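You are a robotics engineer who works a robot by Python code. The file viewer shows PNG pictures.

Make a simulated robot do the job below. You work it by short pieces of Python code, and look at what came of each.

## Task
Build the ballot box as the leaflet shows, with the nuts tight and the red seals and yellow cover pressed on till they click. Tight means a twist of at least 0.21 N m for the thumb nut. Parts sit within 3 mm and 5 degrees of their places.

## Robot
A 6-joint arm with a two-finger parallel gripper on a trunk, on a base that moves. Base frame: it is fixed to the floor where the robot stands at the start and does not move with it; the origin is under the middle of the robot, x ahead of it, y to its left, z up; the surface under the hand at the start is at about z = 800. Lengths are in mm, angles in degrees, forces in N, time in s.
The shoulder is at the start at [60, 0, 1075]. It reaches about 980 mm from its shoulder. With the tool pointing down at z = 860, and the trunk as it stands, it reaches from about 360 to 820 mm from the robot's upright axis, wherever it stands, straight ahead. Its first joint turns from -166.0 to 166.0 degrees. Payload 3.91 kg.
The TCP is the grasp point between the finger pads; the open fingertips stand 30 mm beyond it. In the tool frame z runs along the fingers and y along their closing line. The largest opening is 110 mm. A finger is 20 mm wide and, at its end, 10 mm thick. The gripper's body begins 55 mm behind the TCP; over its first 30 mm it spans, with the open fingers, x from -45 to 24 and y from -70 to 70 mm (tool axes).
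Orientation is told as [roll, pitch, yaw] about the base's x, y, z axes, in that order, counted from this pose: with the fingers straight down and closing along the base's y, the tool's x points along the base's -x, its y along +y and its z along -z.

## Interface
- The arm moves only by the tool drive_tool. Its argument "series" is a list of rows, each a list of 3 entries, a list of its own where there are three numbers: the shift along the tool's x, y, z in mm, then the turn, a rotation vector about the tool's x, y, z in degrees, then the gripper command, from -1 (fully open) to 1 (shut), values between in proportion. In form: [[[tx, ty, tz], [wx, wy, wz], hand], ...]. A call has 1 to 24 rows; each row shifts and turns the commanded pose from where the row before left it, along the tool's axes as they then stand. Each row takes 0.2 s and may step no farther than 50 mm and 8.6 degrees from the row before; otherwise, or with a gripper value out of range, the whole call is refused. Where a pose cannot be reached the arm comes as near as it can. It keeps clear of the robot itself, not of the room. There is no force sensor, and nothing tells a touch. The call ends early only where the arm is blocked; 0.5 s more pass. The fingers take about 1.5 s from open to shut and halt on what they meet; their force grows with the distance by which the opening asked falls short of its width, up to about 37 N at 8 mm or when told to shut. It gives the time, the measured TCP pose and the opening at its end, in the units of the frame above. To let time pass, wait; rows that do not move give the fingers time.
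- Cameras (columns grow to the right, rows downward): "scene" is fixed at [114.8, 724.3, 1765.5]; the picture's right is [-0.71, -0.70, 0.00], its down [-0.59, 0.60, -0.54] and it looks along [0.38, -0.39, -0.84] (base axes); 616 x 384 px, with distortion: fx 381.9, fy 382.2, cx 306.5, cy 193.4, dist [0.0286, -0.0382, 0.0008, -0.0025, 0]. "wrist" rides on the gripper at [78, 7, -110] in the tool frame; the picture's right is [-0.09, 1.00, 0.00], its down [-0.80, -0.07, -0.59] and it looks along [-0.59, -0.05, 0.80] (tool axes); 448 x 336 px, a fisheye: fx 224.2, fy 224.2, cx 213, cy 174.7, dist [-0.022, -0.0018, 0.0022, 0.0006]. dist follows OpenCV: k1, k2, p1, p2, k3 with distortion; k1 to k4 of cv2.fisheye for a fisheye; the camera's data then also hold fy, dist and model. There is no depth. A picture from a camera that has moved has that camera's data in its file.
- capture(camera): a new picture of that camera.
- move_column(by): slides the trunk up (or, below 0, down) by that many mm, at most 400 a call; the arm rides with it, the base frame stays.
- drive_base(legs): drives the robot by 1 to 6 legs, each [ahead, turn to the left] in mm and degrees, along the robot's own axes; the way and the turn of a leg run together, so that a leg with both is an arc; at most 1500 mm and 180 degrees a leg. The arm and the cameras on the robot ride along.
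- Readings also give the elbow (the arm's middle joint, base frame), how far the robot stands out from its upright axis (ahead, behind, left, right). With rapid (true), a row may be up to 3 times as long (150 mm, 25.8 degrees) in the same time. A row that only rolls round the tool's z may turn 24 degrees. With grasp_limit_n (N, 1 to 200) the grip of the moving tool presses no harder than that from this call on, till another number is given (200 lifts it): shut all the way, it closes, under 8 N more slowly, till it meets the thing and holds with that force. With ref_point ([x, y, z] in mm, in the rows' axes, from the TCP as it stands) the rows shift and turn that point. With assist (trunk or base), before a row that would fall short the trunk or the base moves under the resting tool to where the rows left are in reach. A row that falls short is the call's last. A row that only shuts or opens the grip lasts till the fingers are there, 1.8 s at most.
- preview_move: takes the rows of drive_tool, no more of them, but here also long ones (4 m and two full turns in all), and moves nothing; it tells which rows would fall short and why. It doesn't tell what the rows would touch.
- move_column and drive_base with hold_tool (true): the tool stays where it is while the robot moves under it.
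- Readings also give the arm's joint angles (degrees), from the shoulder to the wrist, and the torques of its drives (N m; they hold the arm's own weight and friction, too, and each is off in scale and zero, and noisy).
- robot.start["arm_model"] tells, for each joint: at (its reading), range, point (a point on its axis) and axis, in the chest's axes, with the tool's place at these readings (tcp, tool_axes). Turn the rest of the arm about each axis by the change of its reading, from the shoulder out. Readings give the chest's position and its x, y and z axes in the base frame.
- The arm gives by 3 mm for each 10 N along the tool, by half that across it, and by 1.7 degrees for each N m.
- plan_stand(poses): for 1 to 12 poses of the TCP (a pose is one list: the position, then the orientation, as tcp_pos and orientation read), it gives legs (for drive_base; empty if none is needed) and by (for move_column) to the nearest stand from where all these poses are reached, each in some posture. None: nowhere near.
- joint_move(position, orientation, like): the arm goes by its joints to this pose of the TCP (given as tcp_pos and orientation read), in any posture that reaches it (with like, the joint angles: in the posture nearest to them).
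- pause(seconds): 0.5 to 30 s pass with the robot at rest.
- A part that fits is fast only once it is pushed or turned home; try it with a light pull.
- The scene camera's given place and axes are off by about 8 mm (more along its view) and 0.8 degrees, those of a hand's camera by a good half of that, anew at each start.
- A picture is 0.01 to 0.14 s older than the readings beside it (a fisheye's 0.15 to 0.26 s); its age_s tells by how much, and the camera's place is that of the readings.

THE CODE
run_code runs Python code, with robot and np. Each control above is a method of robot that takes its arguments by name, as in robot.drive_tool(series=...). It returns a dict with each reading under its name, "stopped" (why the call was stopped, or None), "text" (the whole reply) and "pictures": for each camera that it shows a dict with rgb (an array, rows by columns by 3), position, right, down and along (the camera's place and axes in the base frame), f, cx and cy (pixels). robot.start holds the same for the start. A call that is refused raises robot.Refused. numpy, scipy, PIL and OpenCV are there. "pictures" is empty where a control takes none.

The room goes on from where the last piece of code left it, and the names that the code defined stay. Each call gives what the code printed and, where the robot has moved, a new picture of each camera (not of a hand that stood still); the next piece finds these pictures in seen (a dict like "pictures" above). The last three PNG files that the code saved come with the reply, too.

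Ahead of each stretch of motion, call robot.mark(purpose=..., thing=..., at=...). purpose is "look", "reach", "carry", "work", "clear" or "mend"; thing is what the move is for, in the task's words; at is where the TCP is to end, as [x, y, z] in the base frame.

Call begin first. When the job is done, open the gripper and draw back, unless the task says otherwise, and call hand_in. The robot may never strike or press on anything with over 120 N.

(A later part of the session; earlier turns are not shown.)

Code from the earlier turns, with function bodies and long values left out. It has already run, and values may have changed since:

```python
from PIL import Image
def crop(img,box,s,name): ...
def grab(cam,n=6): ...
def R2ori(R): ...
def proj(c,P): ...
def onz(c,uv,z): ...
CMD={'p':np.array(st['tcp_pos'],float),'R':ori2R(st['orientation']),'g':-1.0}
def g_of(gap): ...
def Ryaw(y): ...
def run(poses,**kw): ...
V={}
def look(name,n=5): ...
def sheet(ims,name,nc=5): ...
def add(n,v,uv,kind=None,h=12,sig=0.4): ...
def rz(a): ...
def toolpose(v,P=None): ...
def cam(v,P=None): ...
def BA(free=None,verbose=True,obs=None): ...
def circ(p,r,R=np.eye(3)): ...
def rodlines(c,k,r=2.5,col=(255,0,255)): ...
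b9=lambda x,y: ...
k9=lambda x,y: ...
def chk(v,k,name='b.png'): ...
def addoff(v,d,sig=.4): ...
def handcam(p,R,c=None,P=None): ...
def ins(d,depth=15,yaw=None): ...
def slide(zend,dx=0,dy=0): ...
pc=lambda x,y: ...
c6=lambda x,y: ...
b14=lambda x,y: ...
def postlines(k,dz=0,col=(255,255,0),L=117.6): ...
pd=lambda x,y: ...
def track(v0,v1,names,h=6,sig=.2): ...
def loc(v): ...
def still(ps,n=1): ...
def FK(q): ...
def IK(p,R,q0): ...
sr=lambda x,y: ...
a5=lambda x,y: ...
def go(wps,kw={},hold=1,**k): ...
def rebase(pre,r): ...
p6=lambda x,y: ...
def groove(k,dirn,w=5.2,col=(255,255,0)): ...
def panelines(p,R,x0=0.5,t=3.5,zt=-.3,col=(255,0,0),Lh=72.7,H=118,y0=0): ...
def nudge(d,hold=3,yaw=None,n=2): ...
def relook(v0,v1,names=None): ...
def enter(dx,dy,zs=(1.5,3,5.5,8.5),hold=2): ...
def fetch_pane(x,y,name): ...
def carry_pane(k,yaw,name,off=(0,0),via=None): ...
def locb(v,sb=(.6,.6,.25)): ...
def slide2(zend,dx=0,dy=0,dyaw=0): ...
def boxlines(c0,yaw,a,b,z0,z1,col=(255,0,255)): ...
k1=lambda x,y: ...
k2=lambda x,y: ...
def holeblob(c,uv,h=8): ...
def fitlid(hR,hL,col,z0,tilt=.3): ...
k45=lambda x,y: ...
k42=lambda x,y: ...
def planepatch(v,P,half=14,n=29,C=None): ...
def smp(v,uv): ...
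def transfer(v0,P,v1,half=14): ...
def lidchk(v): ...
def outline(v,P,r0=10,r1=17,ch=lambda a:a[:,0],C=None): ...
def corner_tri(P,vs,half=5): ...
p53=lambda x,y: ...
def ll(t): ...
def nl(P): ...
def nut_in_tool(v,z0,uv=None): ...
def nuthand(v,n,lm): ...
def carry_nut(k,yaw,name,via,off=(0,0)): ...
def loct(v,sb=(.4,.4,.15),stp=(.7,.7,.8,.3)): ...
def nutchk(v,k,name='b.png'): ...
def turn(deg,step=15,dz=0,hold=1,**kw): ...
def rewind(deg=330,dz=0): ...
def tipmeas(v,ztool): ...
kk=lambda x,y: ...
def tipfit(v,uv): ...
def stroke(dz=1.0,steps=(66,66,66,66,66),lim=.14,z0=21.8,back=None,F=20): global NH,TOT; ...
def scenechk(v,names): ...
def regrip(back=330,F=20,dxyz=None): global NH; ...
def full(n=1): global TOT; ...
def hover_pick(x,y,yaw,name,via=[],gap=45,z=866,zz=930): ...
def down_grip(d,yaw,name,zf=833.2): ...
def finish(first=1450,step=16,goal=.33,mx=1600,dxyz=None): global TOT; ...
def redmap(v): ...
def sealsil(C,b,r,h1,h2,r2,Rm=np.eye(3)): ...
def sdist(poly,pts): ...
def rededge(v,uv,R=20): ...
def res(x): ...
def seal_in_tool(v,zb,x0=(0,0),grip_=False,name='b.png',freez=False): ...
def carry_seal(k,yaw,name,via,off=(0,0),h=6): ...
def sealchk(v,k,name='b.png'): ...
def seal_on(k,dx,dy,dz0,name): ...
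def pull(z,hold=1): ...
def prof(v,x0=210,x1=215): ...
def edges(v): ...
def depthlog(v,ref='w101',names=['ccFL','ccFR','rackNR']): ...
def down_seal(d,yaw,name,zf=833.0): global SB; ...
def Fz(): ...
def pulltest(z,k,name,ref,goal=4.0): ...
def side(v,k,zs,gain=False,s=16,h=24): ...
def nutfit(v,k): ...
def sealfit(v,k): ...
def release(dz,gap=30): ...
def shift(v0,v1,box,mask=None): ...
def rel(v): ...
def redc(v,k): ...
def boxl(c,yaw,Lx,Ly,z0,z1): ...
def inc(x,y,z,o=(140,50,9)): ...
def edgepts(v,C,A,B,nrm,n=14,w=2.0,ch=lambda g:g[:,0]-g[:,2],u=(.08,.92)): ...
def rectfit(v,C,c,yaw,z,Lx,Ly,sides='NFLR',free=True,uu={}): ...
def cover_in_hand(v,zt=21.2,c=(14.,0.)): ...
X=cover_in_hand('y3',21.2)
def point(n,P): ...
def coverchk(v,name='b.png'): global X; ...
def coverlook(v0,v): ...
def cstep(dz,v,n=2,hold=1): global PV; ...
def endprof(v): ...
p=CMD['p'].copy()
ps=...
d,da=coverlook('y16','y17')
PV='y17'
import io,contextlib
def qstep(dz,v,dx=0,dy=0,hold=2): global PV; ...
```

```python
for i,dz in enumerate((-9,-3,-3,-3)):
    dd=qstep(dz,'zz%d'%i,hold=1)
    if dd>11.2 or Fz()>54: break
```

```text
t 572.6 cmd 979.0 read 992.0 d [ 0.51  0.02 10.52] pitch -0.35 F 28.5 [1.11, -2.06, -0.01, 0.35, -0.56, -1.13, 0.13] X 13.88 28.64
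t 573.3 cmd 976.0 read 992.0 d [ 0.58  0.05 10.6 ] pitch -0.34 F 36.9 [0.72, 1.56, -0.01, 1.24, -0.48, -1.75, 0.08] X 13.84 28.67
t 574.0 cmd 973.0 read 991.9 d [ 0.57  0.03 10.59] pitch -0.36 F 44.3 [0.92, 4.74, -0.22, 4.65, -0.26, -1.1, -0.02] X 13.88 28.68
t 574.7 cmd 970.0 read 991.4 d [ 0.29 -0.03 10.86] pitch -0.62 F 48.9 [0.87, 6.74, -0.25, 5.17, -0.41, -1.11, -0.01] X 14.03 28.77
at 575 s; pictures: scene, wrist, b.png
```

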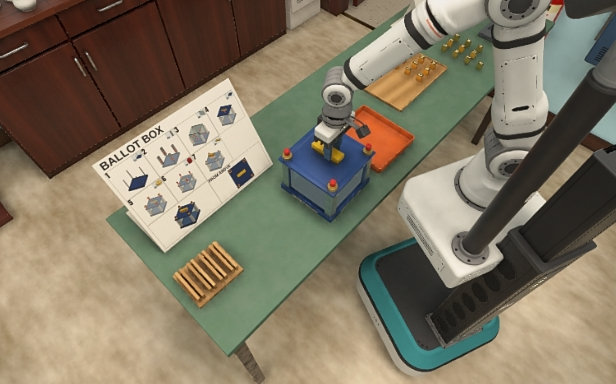

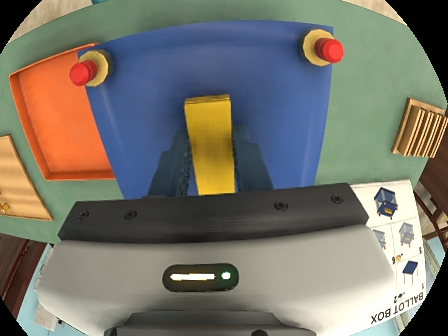

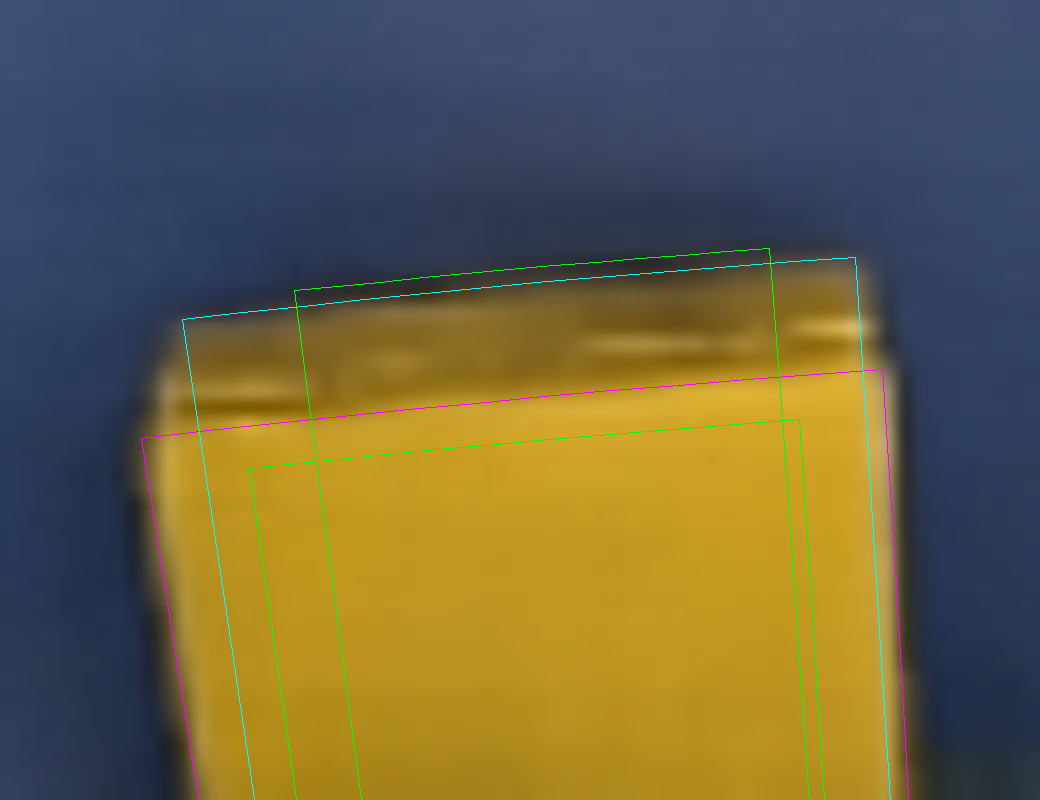

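```python
p=CMD['p'].copy(); run([(np.array([p[0],p[1],z]),CMD['R'],CMD['g']) for z in (976,982,987,989.5)]); d0=qstep(.8,'a0')
for i in range(1,7):
    dd=qstep(.8,'a%d'%i,hold=3)
    if Fz()<-2.8 or dd<d0-.9: break
```

```text
t 575.7 tcp [539.0, 202.8, 991.3] [0.3, -0.3, 5.4] gap 28.2 err [0.11 1.46 1.8 ] [ 0.33 -0.27 -0.05] stop None 
   q [-56.6, 16.5, 0.0, 121.9, 0.2, 41.3, 29.0] tq [-0.25, -13.29, -0.29, -6.85, -0.17, -0.12, 0.0]
t 576.4 cmd 990.3 read 991.3 d [ 0.21  0.02 11.73] pitch -0.34 F 2.8 [-1.76, -13.11, -0.15, -6.96, 0.28, 0.26, -0.03] X 14.08 28.97
t 577.3 cmd 991.1 read 991.3 d [ 0.23  0.04 11.75] pitch -0.32 F -0.7 [-0.41, -14.59, -0.15, -8.25, -0.02, 0.36, -0.04] X 14.07 28.97
t 578.2 cmd 991.9 read 991.3 d [ 0.26  0.04 11.74] pitch -0.25 F -4.0 [-0.2, -16.04, -0.06, -8.22, -0.21, -0.44, 0.02] X 14.07 28.92
at 578 s; pictures: scene, wrist, b.png
```

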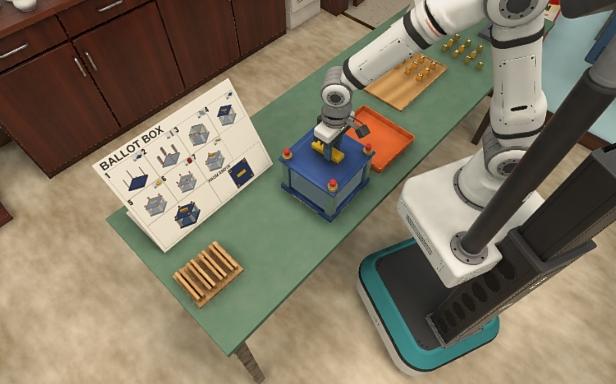

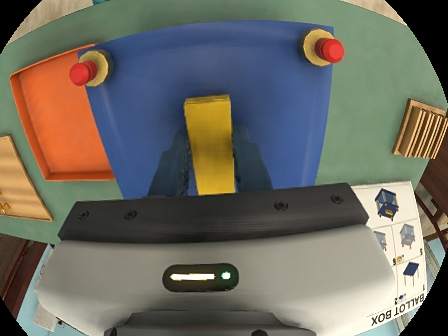

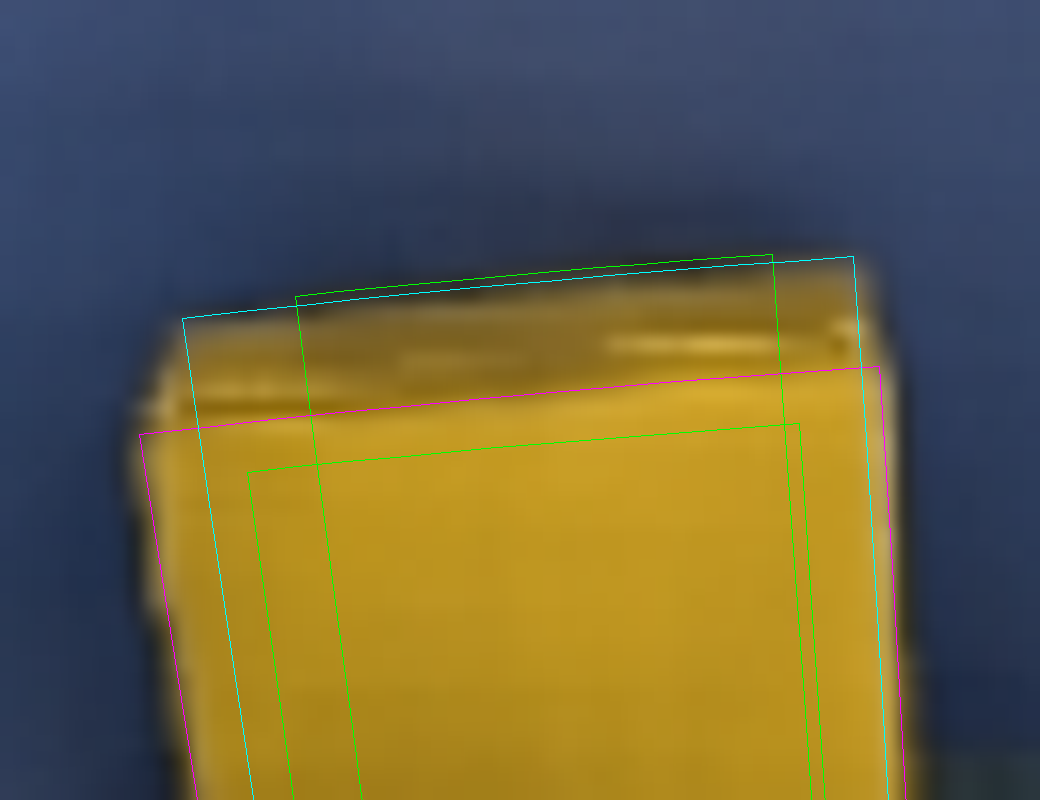

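```python
dd=qstep(.7,'a3',hold=3)
for v in ('y6','y9','z5','zz2','zz3','a1','a3'):
    C=handcam(np.zeros(3),Ryaw(0),V[v]); out=[]
    for u in ((.03,.12),(.12,.22),(.55,.66),(.68,.8)):
        f=io.StringIO()
        with contextlib.redirect_stdout(f):
            R=rz(-.4); K=lambda a,b:np.array([13.9,0,-21.4])+R@[a*46.25,b*14.3,0]
            a=onz(C,edgepts(v,C,K(-1,1),K(1,1),R@[0,1,0],u=u,n=12),-21.4); b=onz(C,edgepts(v,C,K(-1,-1),K(1,-1),R@[0,-1,0],u=u,n=12),-21.4)
        out.append((a[:,1]-b[:,1]).mean())
    print(v,np.round(out,2))
```

```text
t 579.1 cmd 992.6 read 991.3 d [ 0.31  0.04 11.7 ] pitch -0.24 F -3.0 [-0.27, -15.59, -0.06, -8.93, 0.08, 0.3, -0.04] X 14.02 28.93
y6 [28.58 28.56 28.69 28.5 ]
y9 [28.62 28.58 28.73 28.52]
z5 [28.72 28.64 28.65 28.53]
zz2 [28.78 28.67 28.67 28.6 ]
zz3 [28.88 28.77 28.73 28.67]
a1 [29.07 29.01 28.89 28.88]
a3 [29.07 28.96 28.87 28.88]
at 579 s; pictures: scene, wrist, b.png
```

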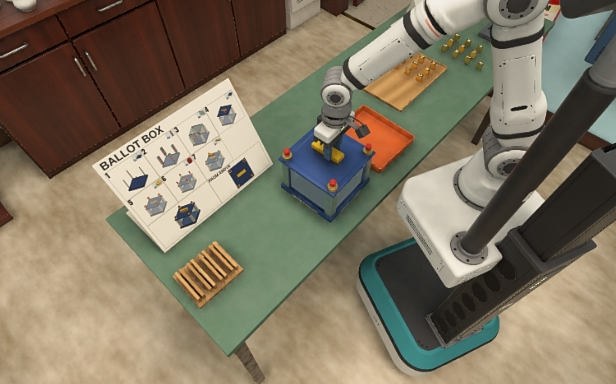

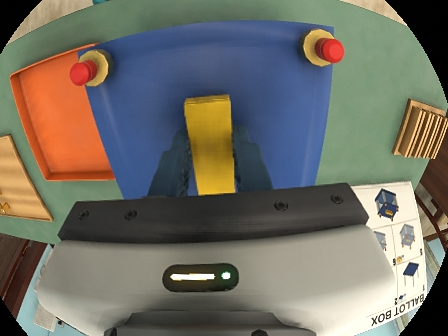

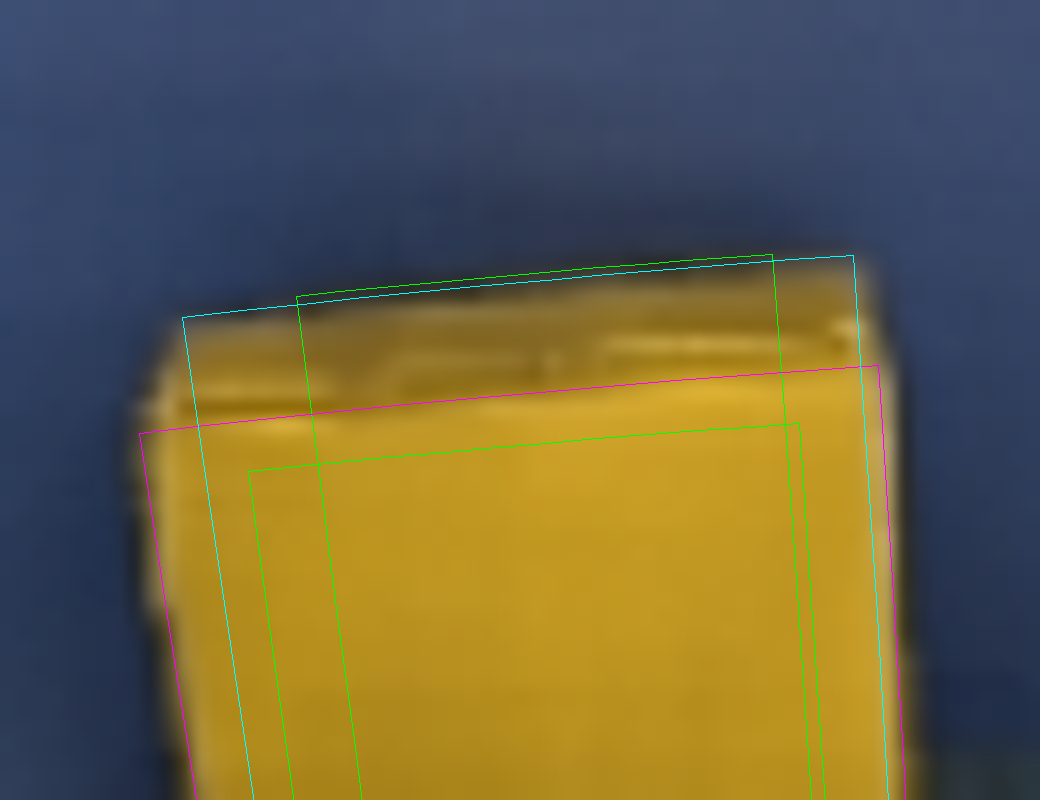

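```python
robot.mark(purpose='clear',thing='yellow cover',at=[538.9,201.3,1030])
p=CMD['p'].copy()
r=run([(np.array([p[0],p[1],z]),CMD['R'],CMD['g']) for z in (990.5,989,989)]+[(np.array([p[0],p[1],989.]),CMD['R'],g_of(46))])
def coverworld(v,ref):
    c=look(v,6); c['vs']=np.array([2,2,2,.2,.2,.3]); track(ref,v,['tcNL','tcNR','rackNR'])
    for k in ('NL','NR'): add(k+'nut',v,proj(cam(v),nutfit(v,k)[0])[0],sig=.2)
    BA(free=['v_'+v],obs=lambda k:k[1]==v,verbose=False)
def cw(v,z=970.3,sides='NLR'): return rectfit(v,cam(v),np.array([553.8,203.6]),4.9,z,92.5,28.7,sides=sides,free=(len(sides)==4),uu={'L':[(.03,.22),(.55,.8)],'R':[(.1,.25),(.55,.8)]})
coverworld('a4','a3')
for v in ('y6','z0','z1','z2','z3','z5','y9','a1','a3','a4'): cw(v)
```

```text
t 580.4 tcp [538.9, 202.4, 989.6] [0.1, -0.2, 5.3] gap 46.0 err [0.01 1.06 0.6 ] [ 0.12 -0.19 -0.15] stop None 
   q [-56.6, 16.7, 0.0, 122.1, 0.1, 41.1, 29.0] tq [-0.36, -13.62, -0.13, -7.98, -0.03, -0.03, 0.05]
a4 cam in tool [  78.39    5.19 -109.07]
tcNL [ 0.47 -1.12]; tcNR [-1.29 -0.98]; rackNR [ 0.42 -0.74]; 
y6 z 970.3 c [551.46 203.25] yaw 4.91 L 92.50 W 29.82 rms 0.09
z0 z 970.3 c [554.38 203.31] yaw 5.01 L 92.50 W 29.34 rms 0.12
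z1 z 970.3 c [554.88 203.33] yaw 4.97 L 92.50 W 29.07 rms 0.11
z2 z 970.3 c [554.56 203.44] yaw 4.99 L 92.50 W 28.87 rms 0.10
z3 z 970.3 c [554.12 203.55] yaw 5.01 L 92.50 W 28.76 rms 0.09
z5 z 970.3 c [553.7 203.6] yaw 5.01 L 92.50 W 28.63 rms 0.09
y9 z 970.3 c [553.58 203.68] yaw 4.89 L 92.50 W 28.64 rms 0.10
a1 z 970.3 c [553.6  203.65] yaw 5.11 L 92.50 W 28.69 rms 0.14
a3 z 970.3 c [553.58 203.66] yaw 5.11 L 92.50 W 28.66 rms 0.10
a4 z 970.3 c [553.53 203.66] yaw 5.08 L 92.50 W 28.67 rms 0.09
at 580 s; pictures: scene, wrist
```

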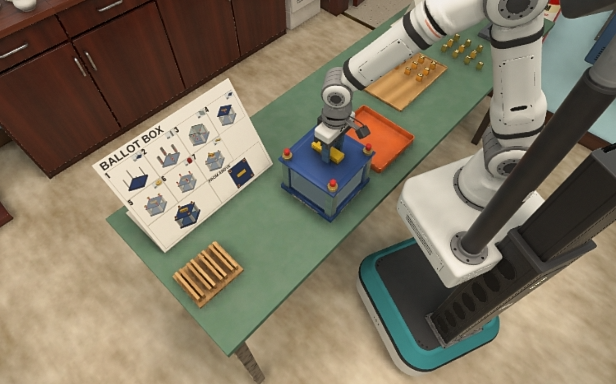

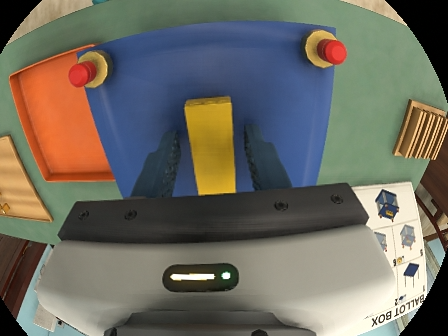

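```python
p=CMD['p'].copy(); robot.mark(purpose='clear',thing='yellow cover',at=[565,190,1150])
go([((p[0],p[1],1040),None,50),((565,190,1150),None,80)],hold=2,blend=25)
c=look('f0',8); c['vs']=np.array([2,2,2,.2,.2,.3]); crop(V['f0']['rgb'],(120,30,310,210),5.5,'b.png')
V['S11']=grab('scene',16); crop(V['S11']['rgb'],(265,105,390,235),8,'a.png')
sheet([Image.fromarray(V[u]['rgb']).crop((335,0,565,130)).resize((920,520),Image.LANCZOS) for u in ('S0','S11')],'c.png',1)
for k in ('NL','NR','FL','FR'):
    try: sealfit('f0',k)
    except Exception as e: print(k,e)
```

```text
t 582.1 tcp [565.5, 190.0, 1151.4] [0.1, -0.2, 5.3] gap 79.7 err [0.5 0.  1.4] [ 0.12 -0.19 -0.15] stop None 
   q [-53.2, 6.9, 0.0, 106.4, 0.1, 66.5, 25.7] tq [-0.6, -12.27, -0.02, -9.03, -0.07, -0.02, 0.08]
f0 cam in tool [  76.17    6.49 -108.66]
f0 NL gap 9.29 lateral 0.01 grow -0.36 rn 13.41 cost 0.8 az 106 el 74
f0 NR gap 9.87 lateral -0.13 grow -0.38 rn 13.50 cost 0.5 az -98 el 76
f0 FL gap 9.53 lateral -37.56 grow 19.16 rn 14.63 cost 0.0 az 36 el 62
f0 FR gap 8.56 lateral -0.07 grow -0.25 rn 13.42 cost 0.8 az -22 el 63
at 582 s; pictures: scene, wrist, b.png, a.png, c.png
```

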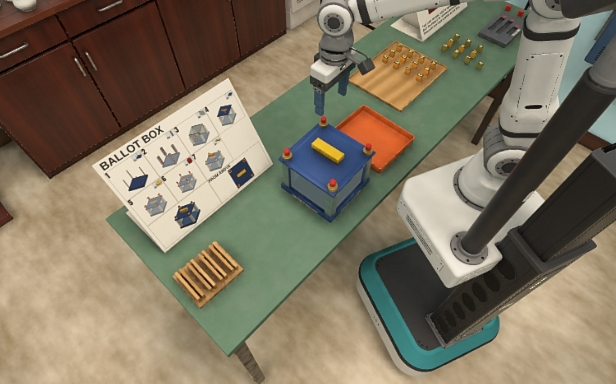

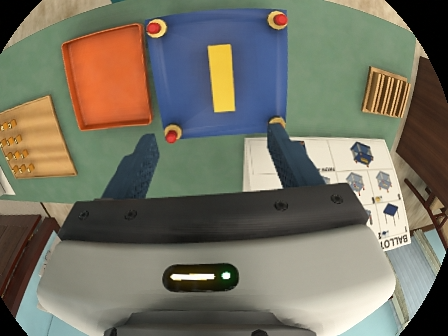

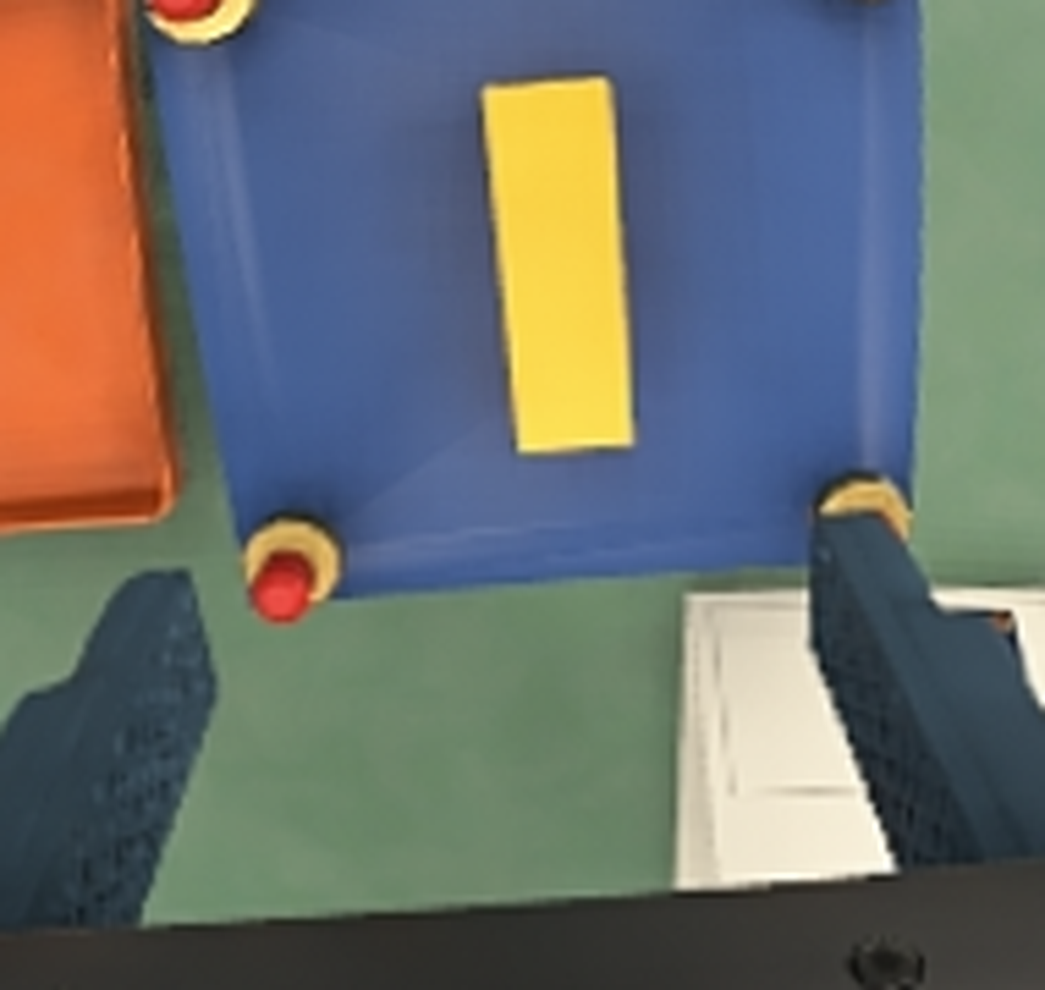

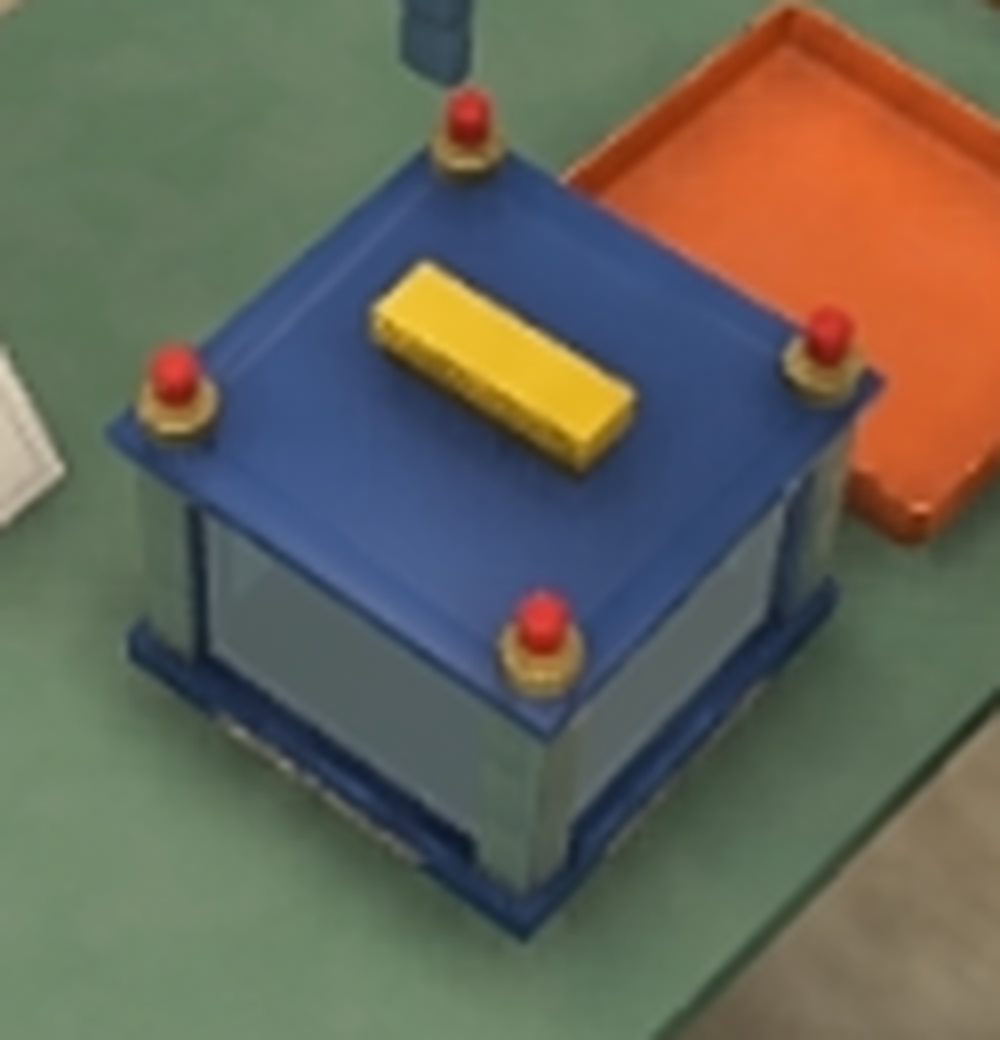

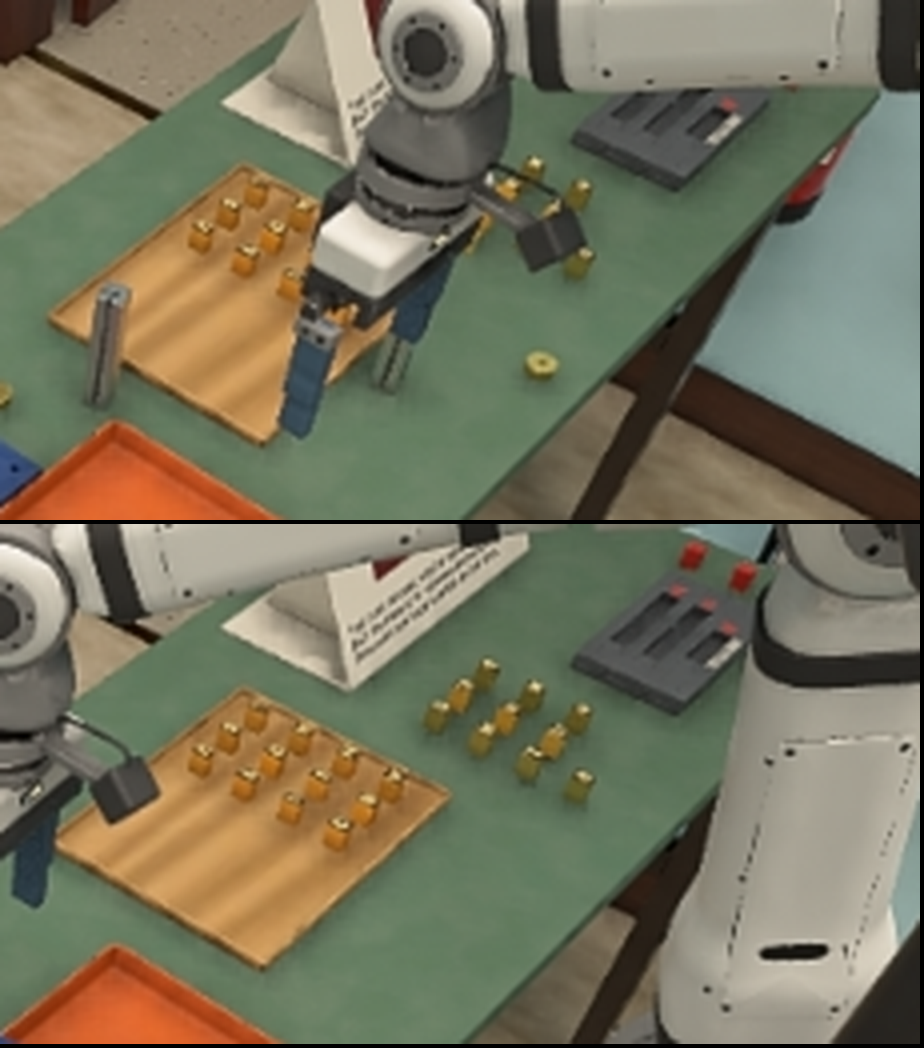

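```python
for v in ('y4','y9','a3','a4'): sealfit(v,'NL')
print([ (v,shift('y9',v,(60,50,112,92)).round(2)) for v in ('a3','a4')])
for k in ('NL','NR','FR'): add(k+'nut','f0',proj(cam('f0'),nutfit('f0',k)[0])[0],sig=.25)
V['f0']['vs']=np.array([4,4,6,.3,.3,.4]); loc('f0')
for k in ('NL','NR','FR'): sealfit('f0',k)
sheet([side('a4','NL',960.1,s=11,h=26),side('a4','NR',960.1,s=11,h=26),side('y4','NR',960.1,s=11,h=26)]+[side('f0',k,960.1,s=22,h=13) for k in ('NL','NR','FR')],'a.png',3)
V['S12']=grab('scene',24)
for v in ('S9','S12'):
    for k in ('NL','FL','FR'): redc(v,k)
rectfit('f0',cam('f0'),np.array([553.8,203.6]),4.9,969.3,92.5,28.7)
```

```text
y4 NL gap 5.88 lateral 0.00 grow -0.33 rn 13.60 cost 0.9 az 89 el 67
y9 NL gap 5.76 lateral 0.00 grow -0.36 rn 13.63 cost 1.1 az 87 el 64
a3 NL gap 5.79 lateral 0.01 grow -0.35 rn 13.61 cost 1.2 az 88 el 64
a4 NL gap 5.83 lateral 0.02 grow -0.37 rn 13.61 cost 1.1 az 87 el 63
[('a3', array([-1.05,  0.42])), ('a4', array([-1.83,  1.45]))]
cost 85.99164911860777 805
v_f0 [ 1.29  0.44  1.83  0.03  0.11 -0.12] +- [0.97 1.07 0.68 0.28 0.26 0.11]
{}
f0 NL gap 9.46 lateral -0.01 grow -0.32 rn 13.47 cost 0.8 az 106 el 74
f0 NR gap 10.02 lateral -0.10 grow -0.35 rn 13.57 cost 0.5 az -99 el 76
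f0 FR gap 8.68 lateral -0.07 grow -0.22 rn 13.48 cost 0.8 az -23 el 63
S9 NL [0.12 0.46] up/mm [ 0.02 -0.22] mm -1.98 40.9
S9 FL [0.13 0.36] up/mm [-0.02 -0.24] mm -1.56 36.4
S9 FR [0.07 0.73] up/mm [ 0.01 -0.25] mm -2.95 29.8
S12 NL [0.09 0.49] up/mm [ 0.02 -0.22] mm -2.16 43.0
S12 FL [0.11 0.35] up/mm [-0.02 -0.24] mm -1.53 36.8
S12 FR [0.08 0.39] up/mm [ 0.01 -0.25] mm -1.57 31.7
f0 z 969.3 c [554.09 203.55] yaw 5.02 L 94.11 W 29.43 rms 0.14
at 582 s; pictures: a.png
```

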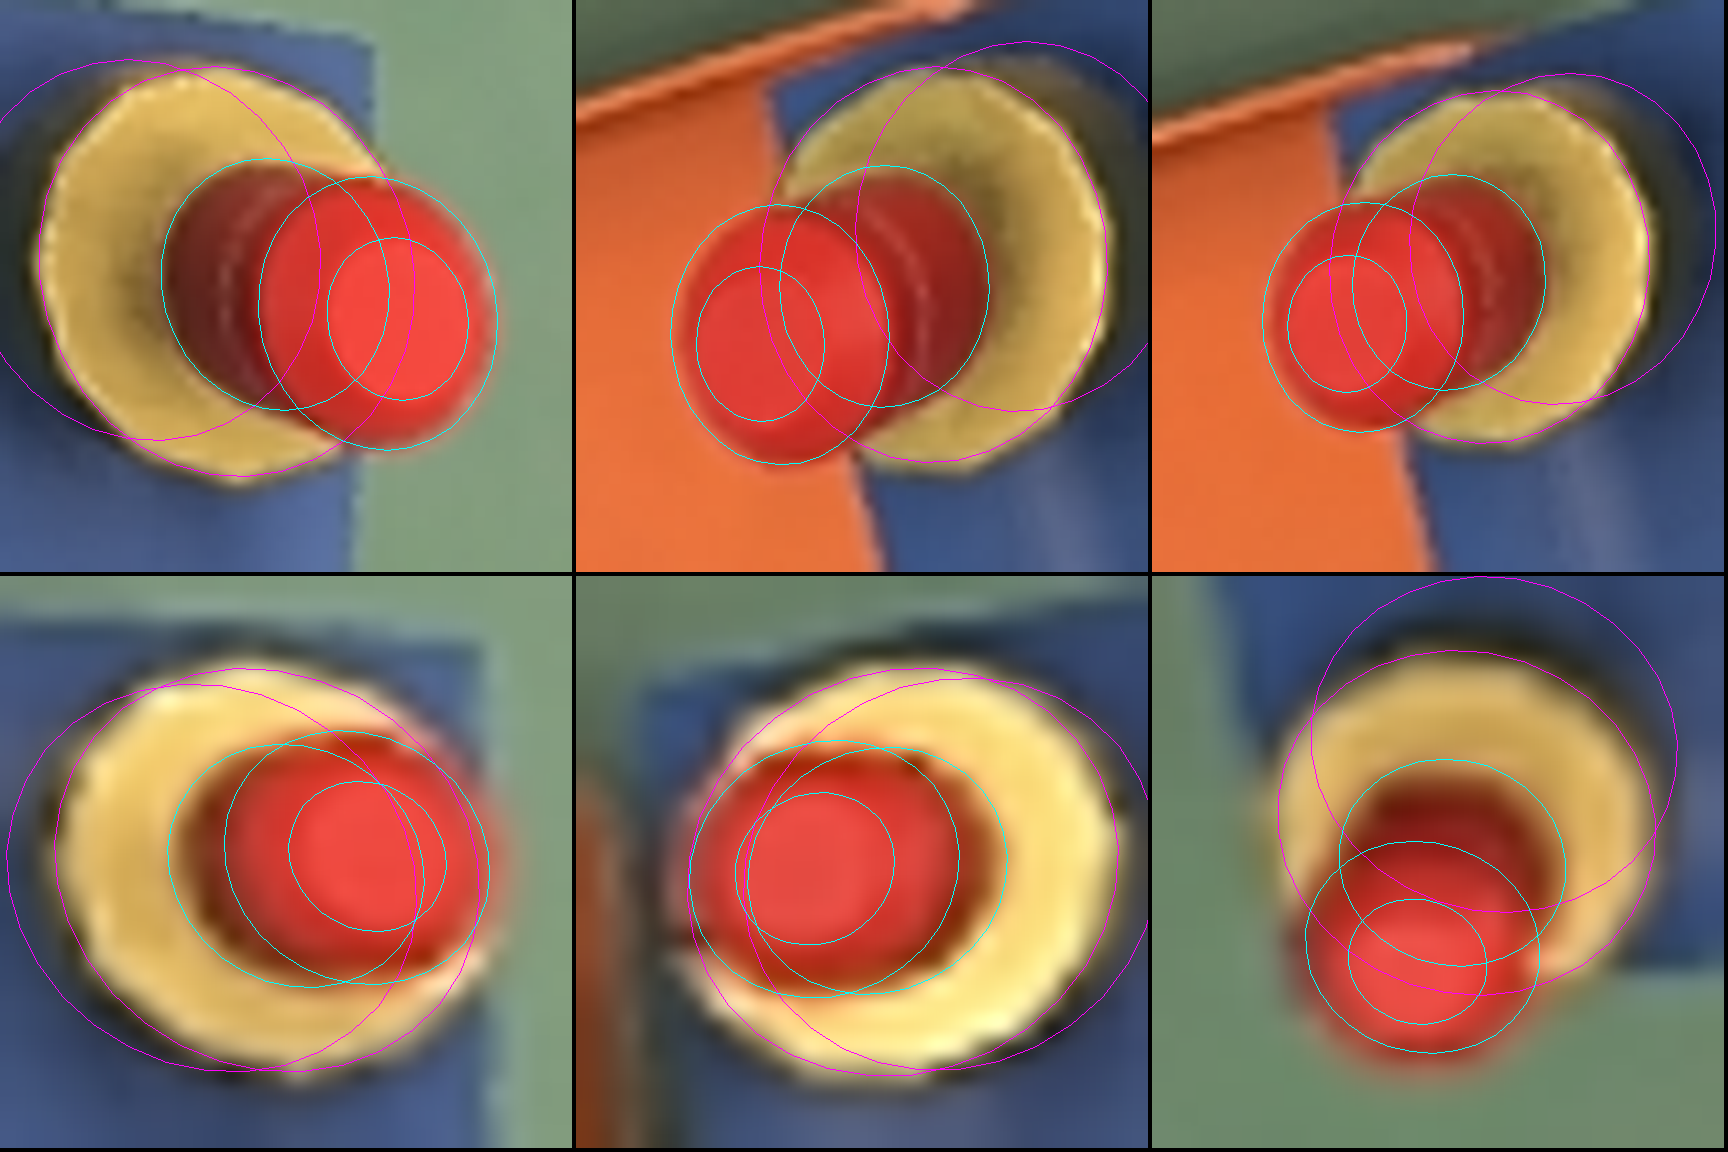

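Request:
hand_in()

```text
Handed in.
```

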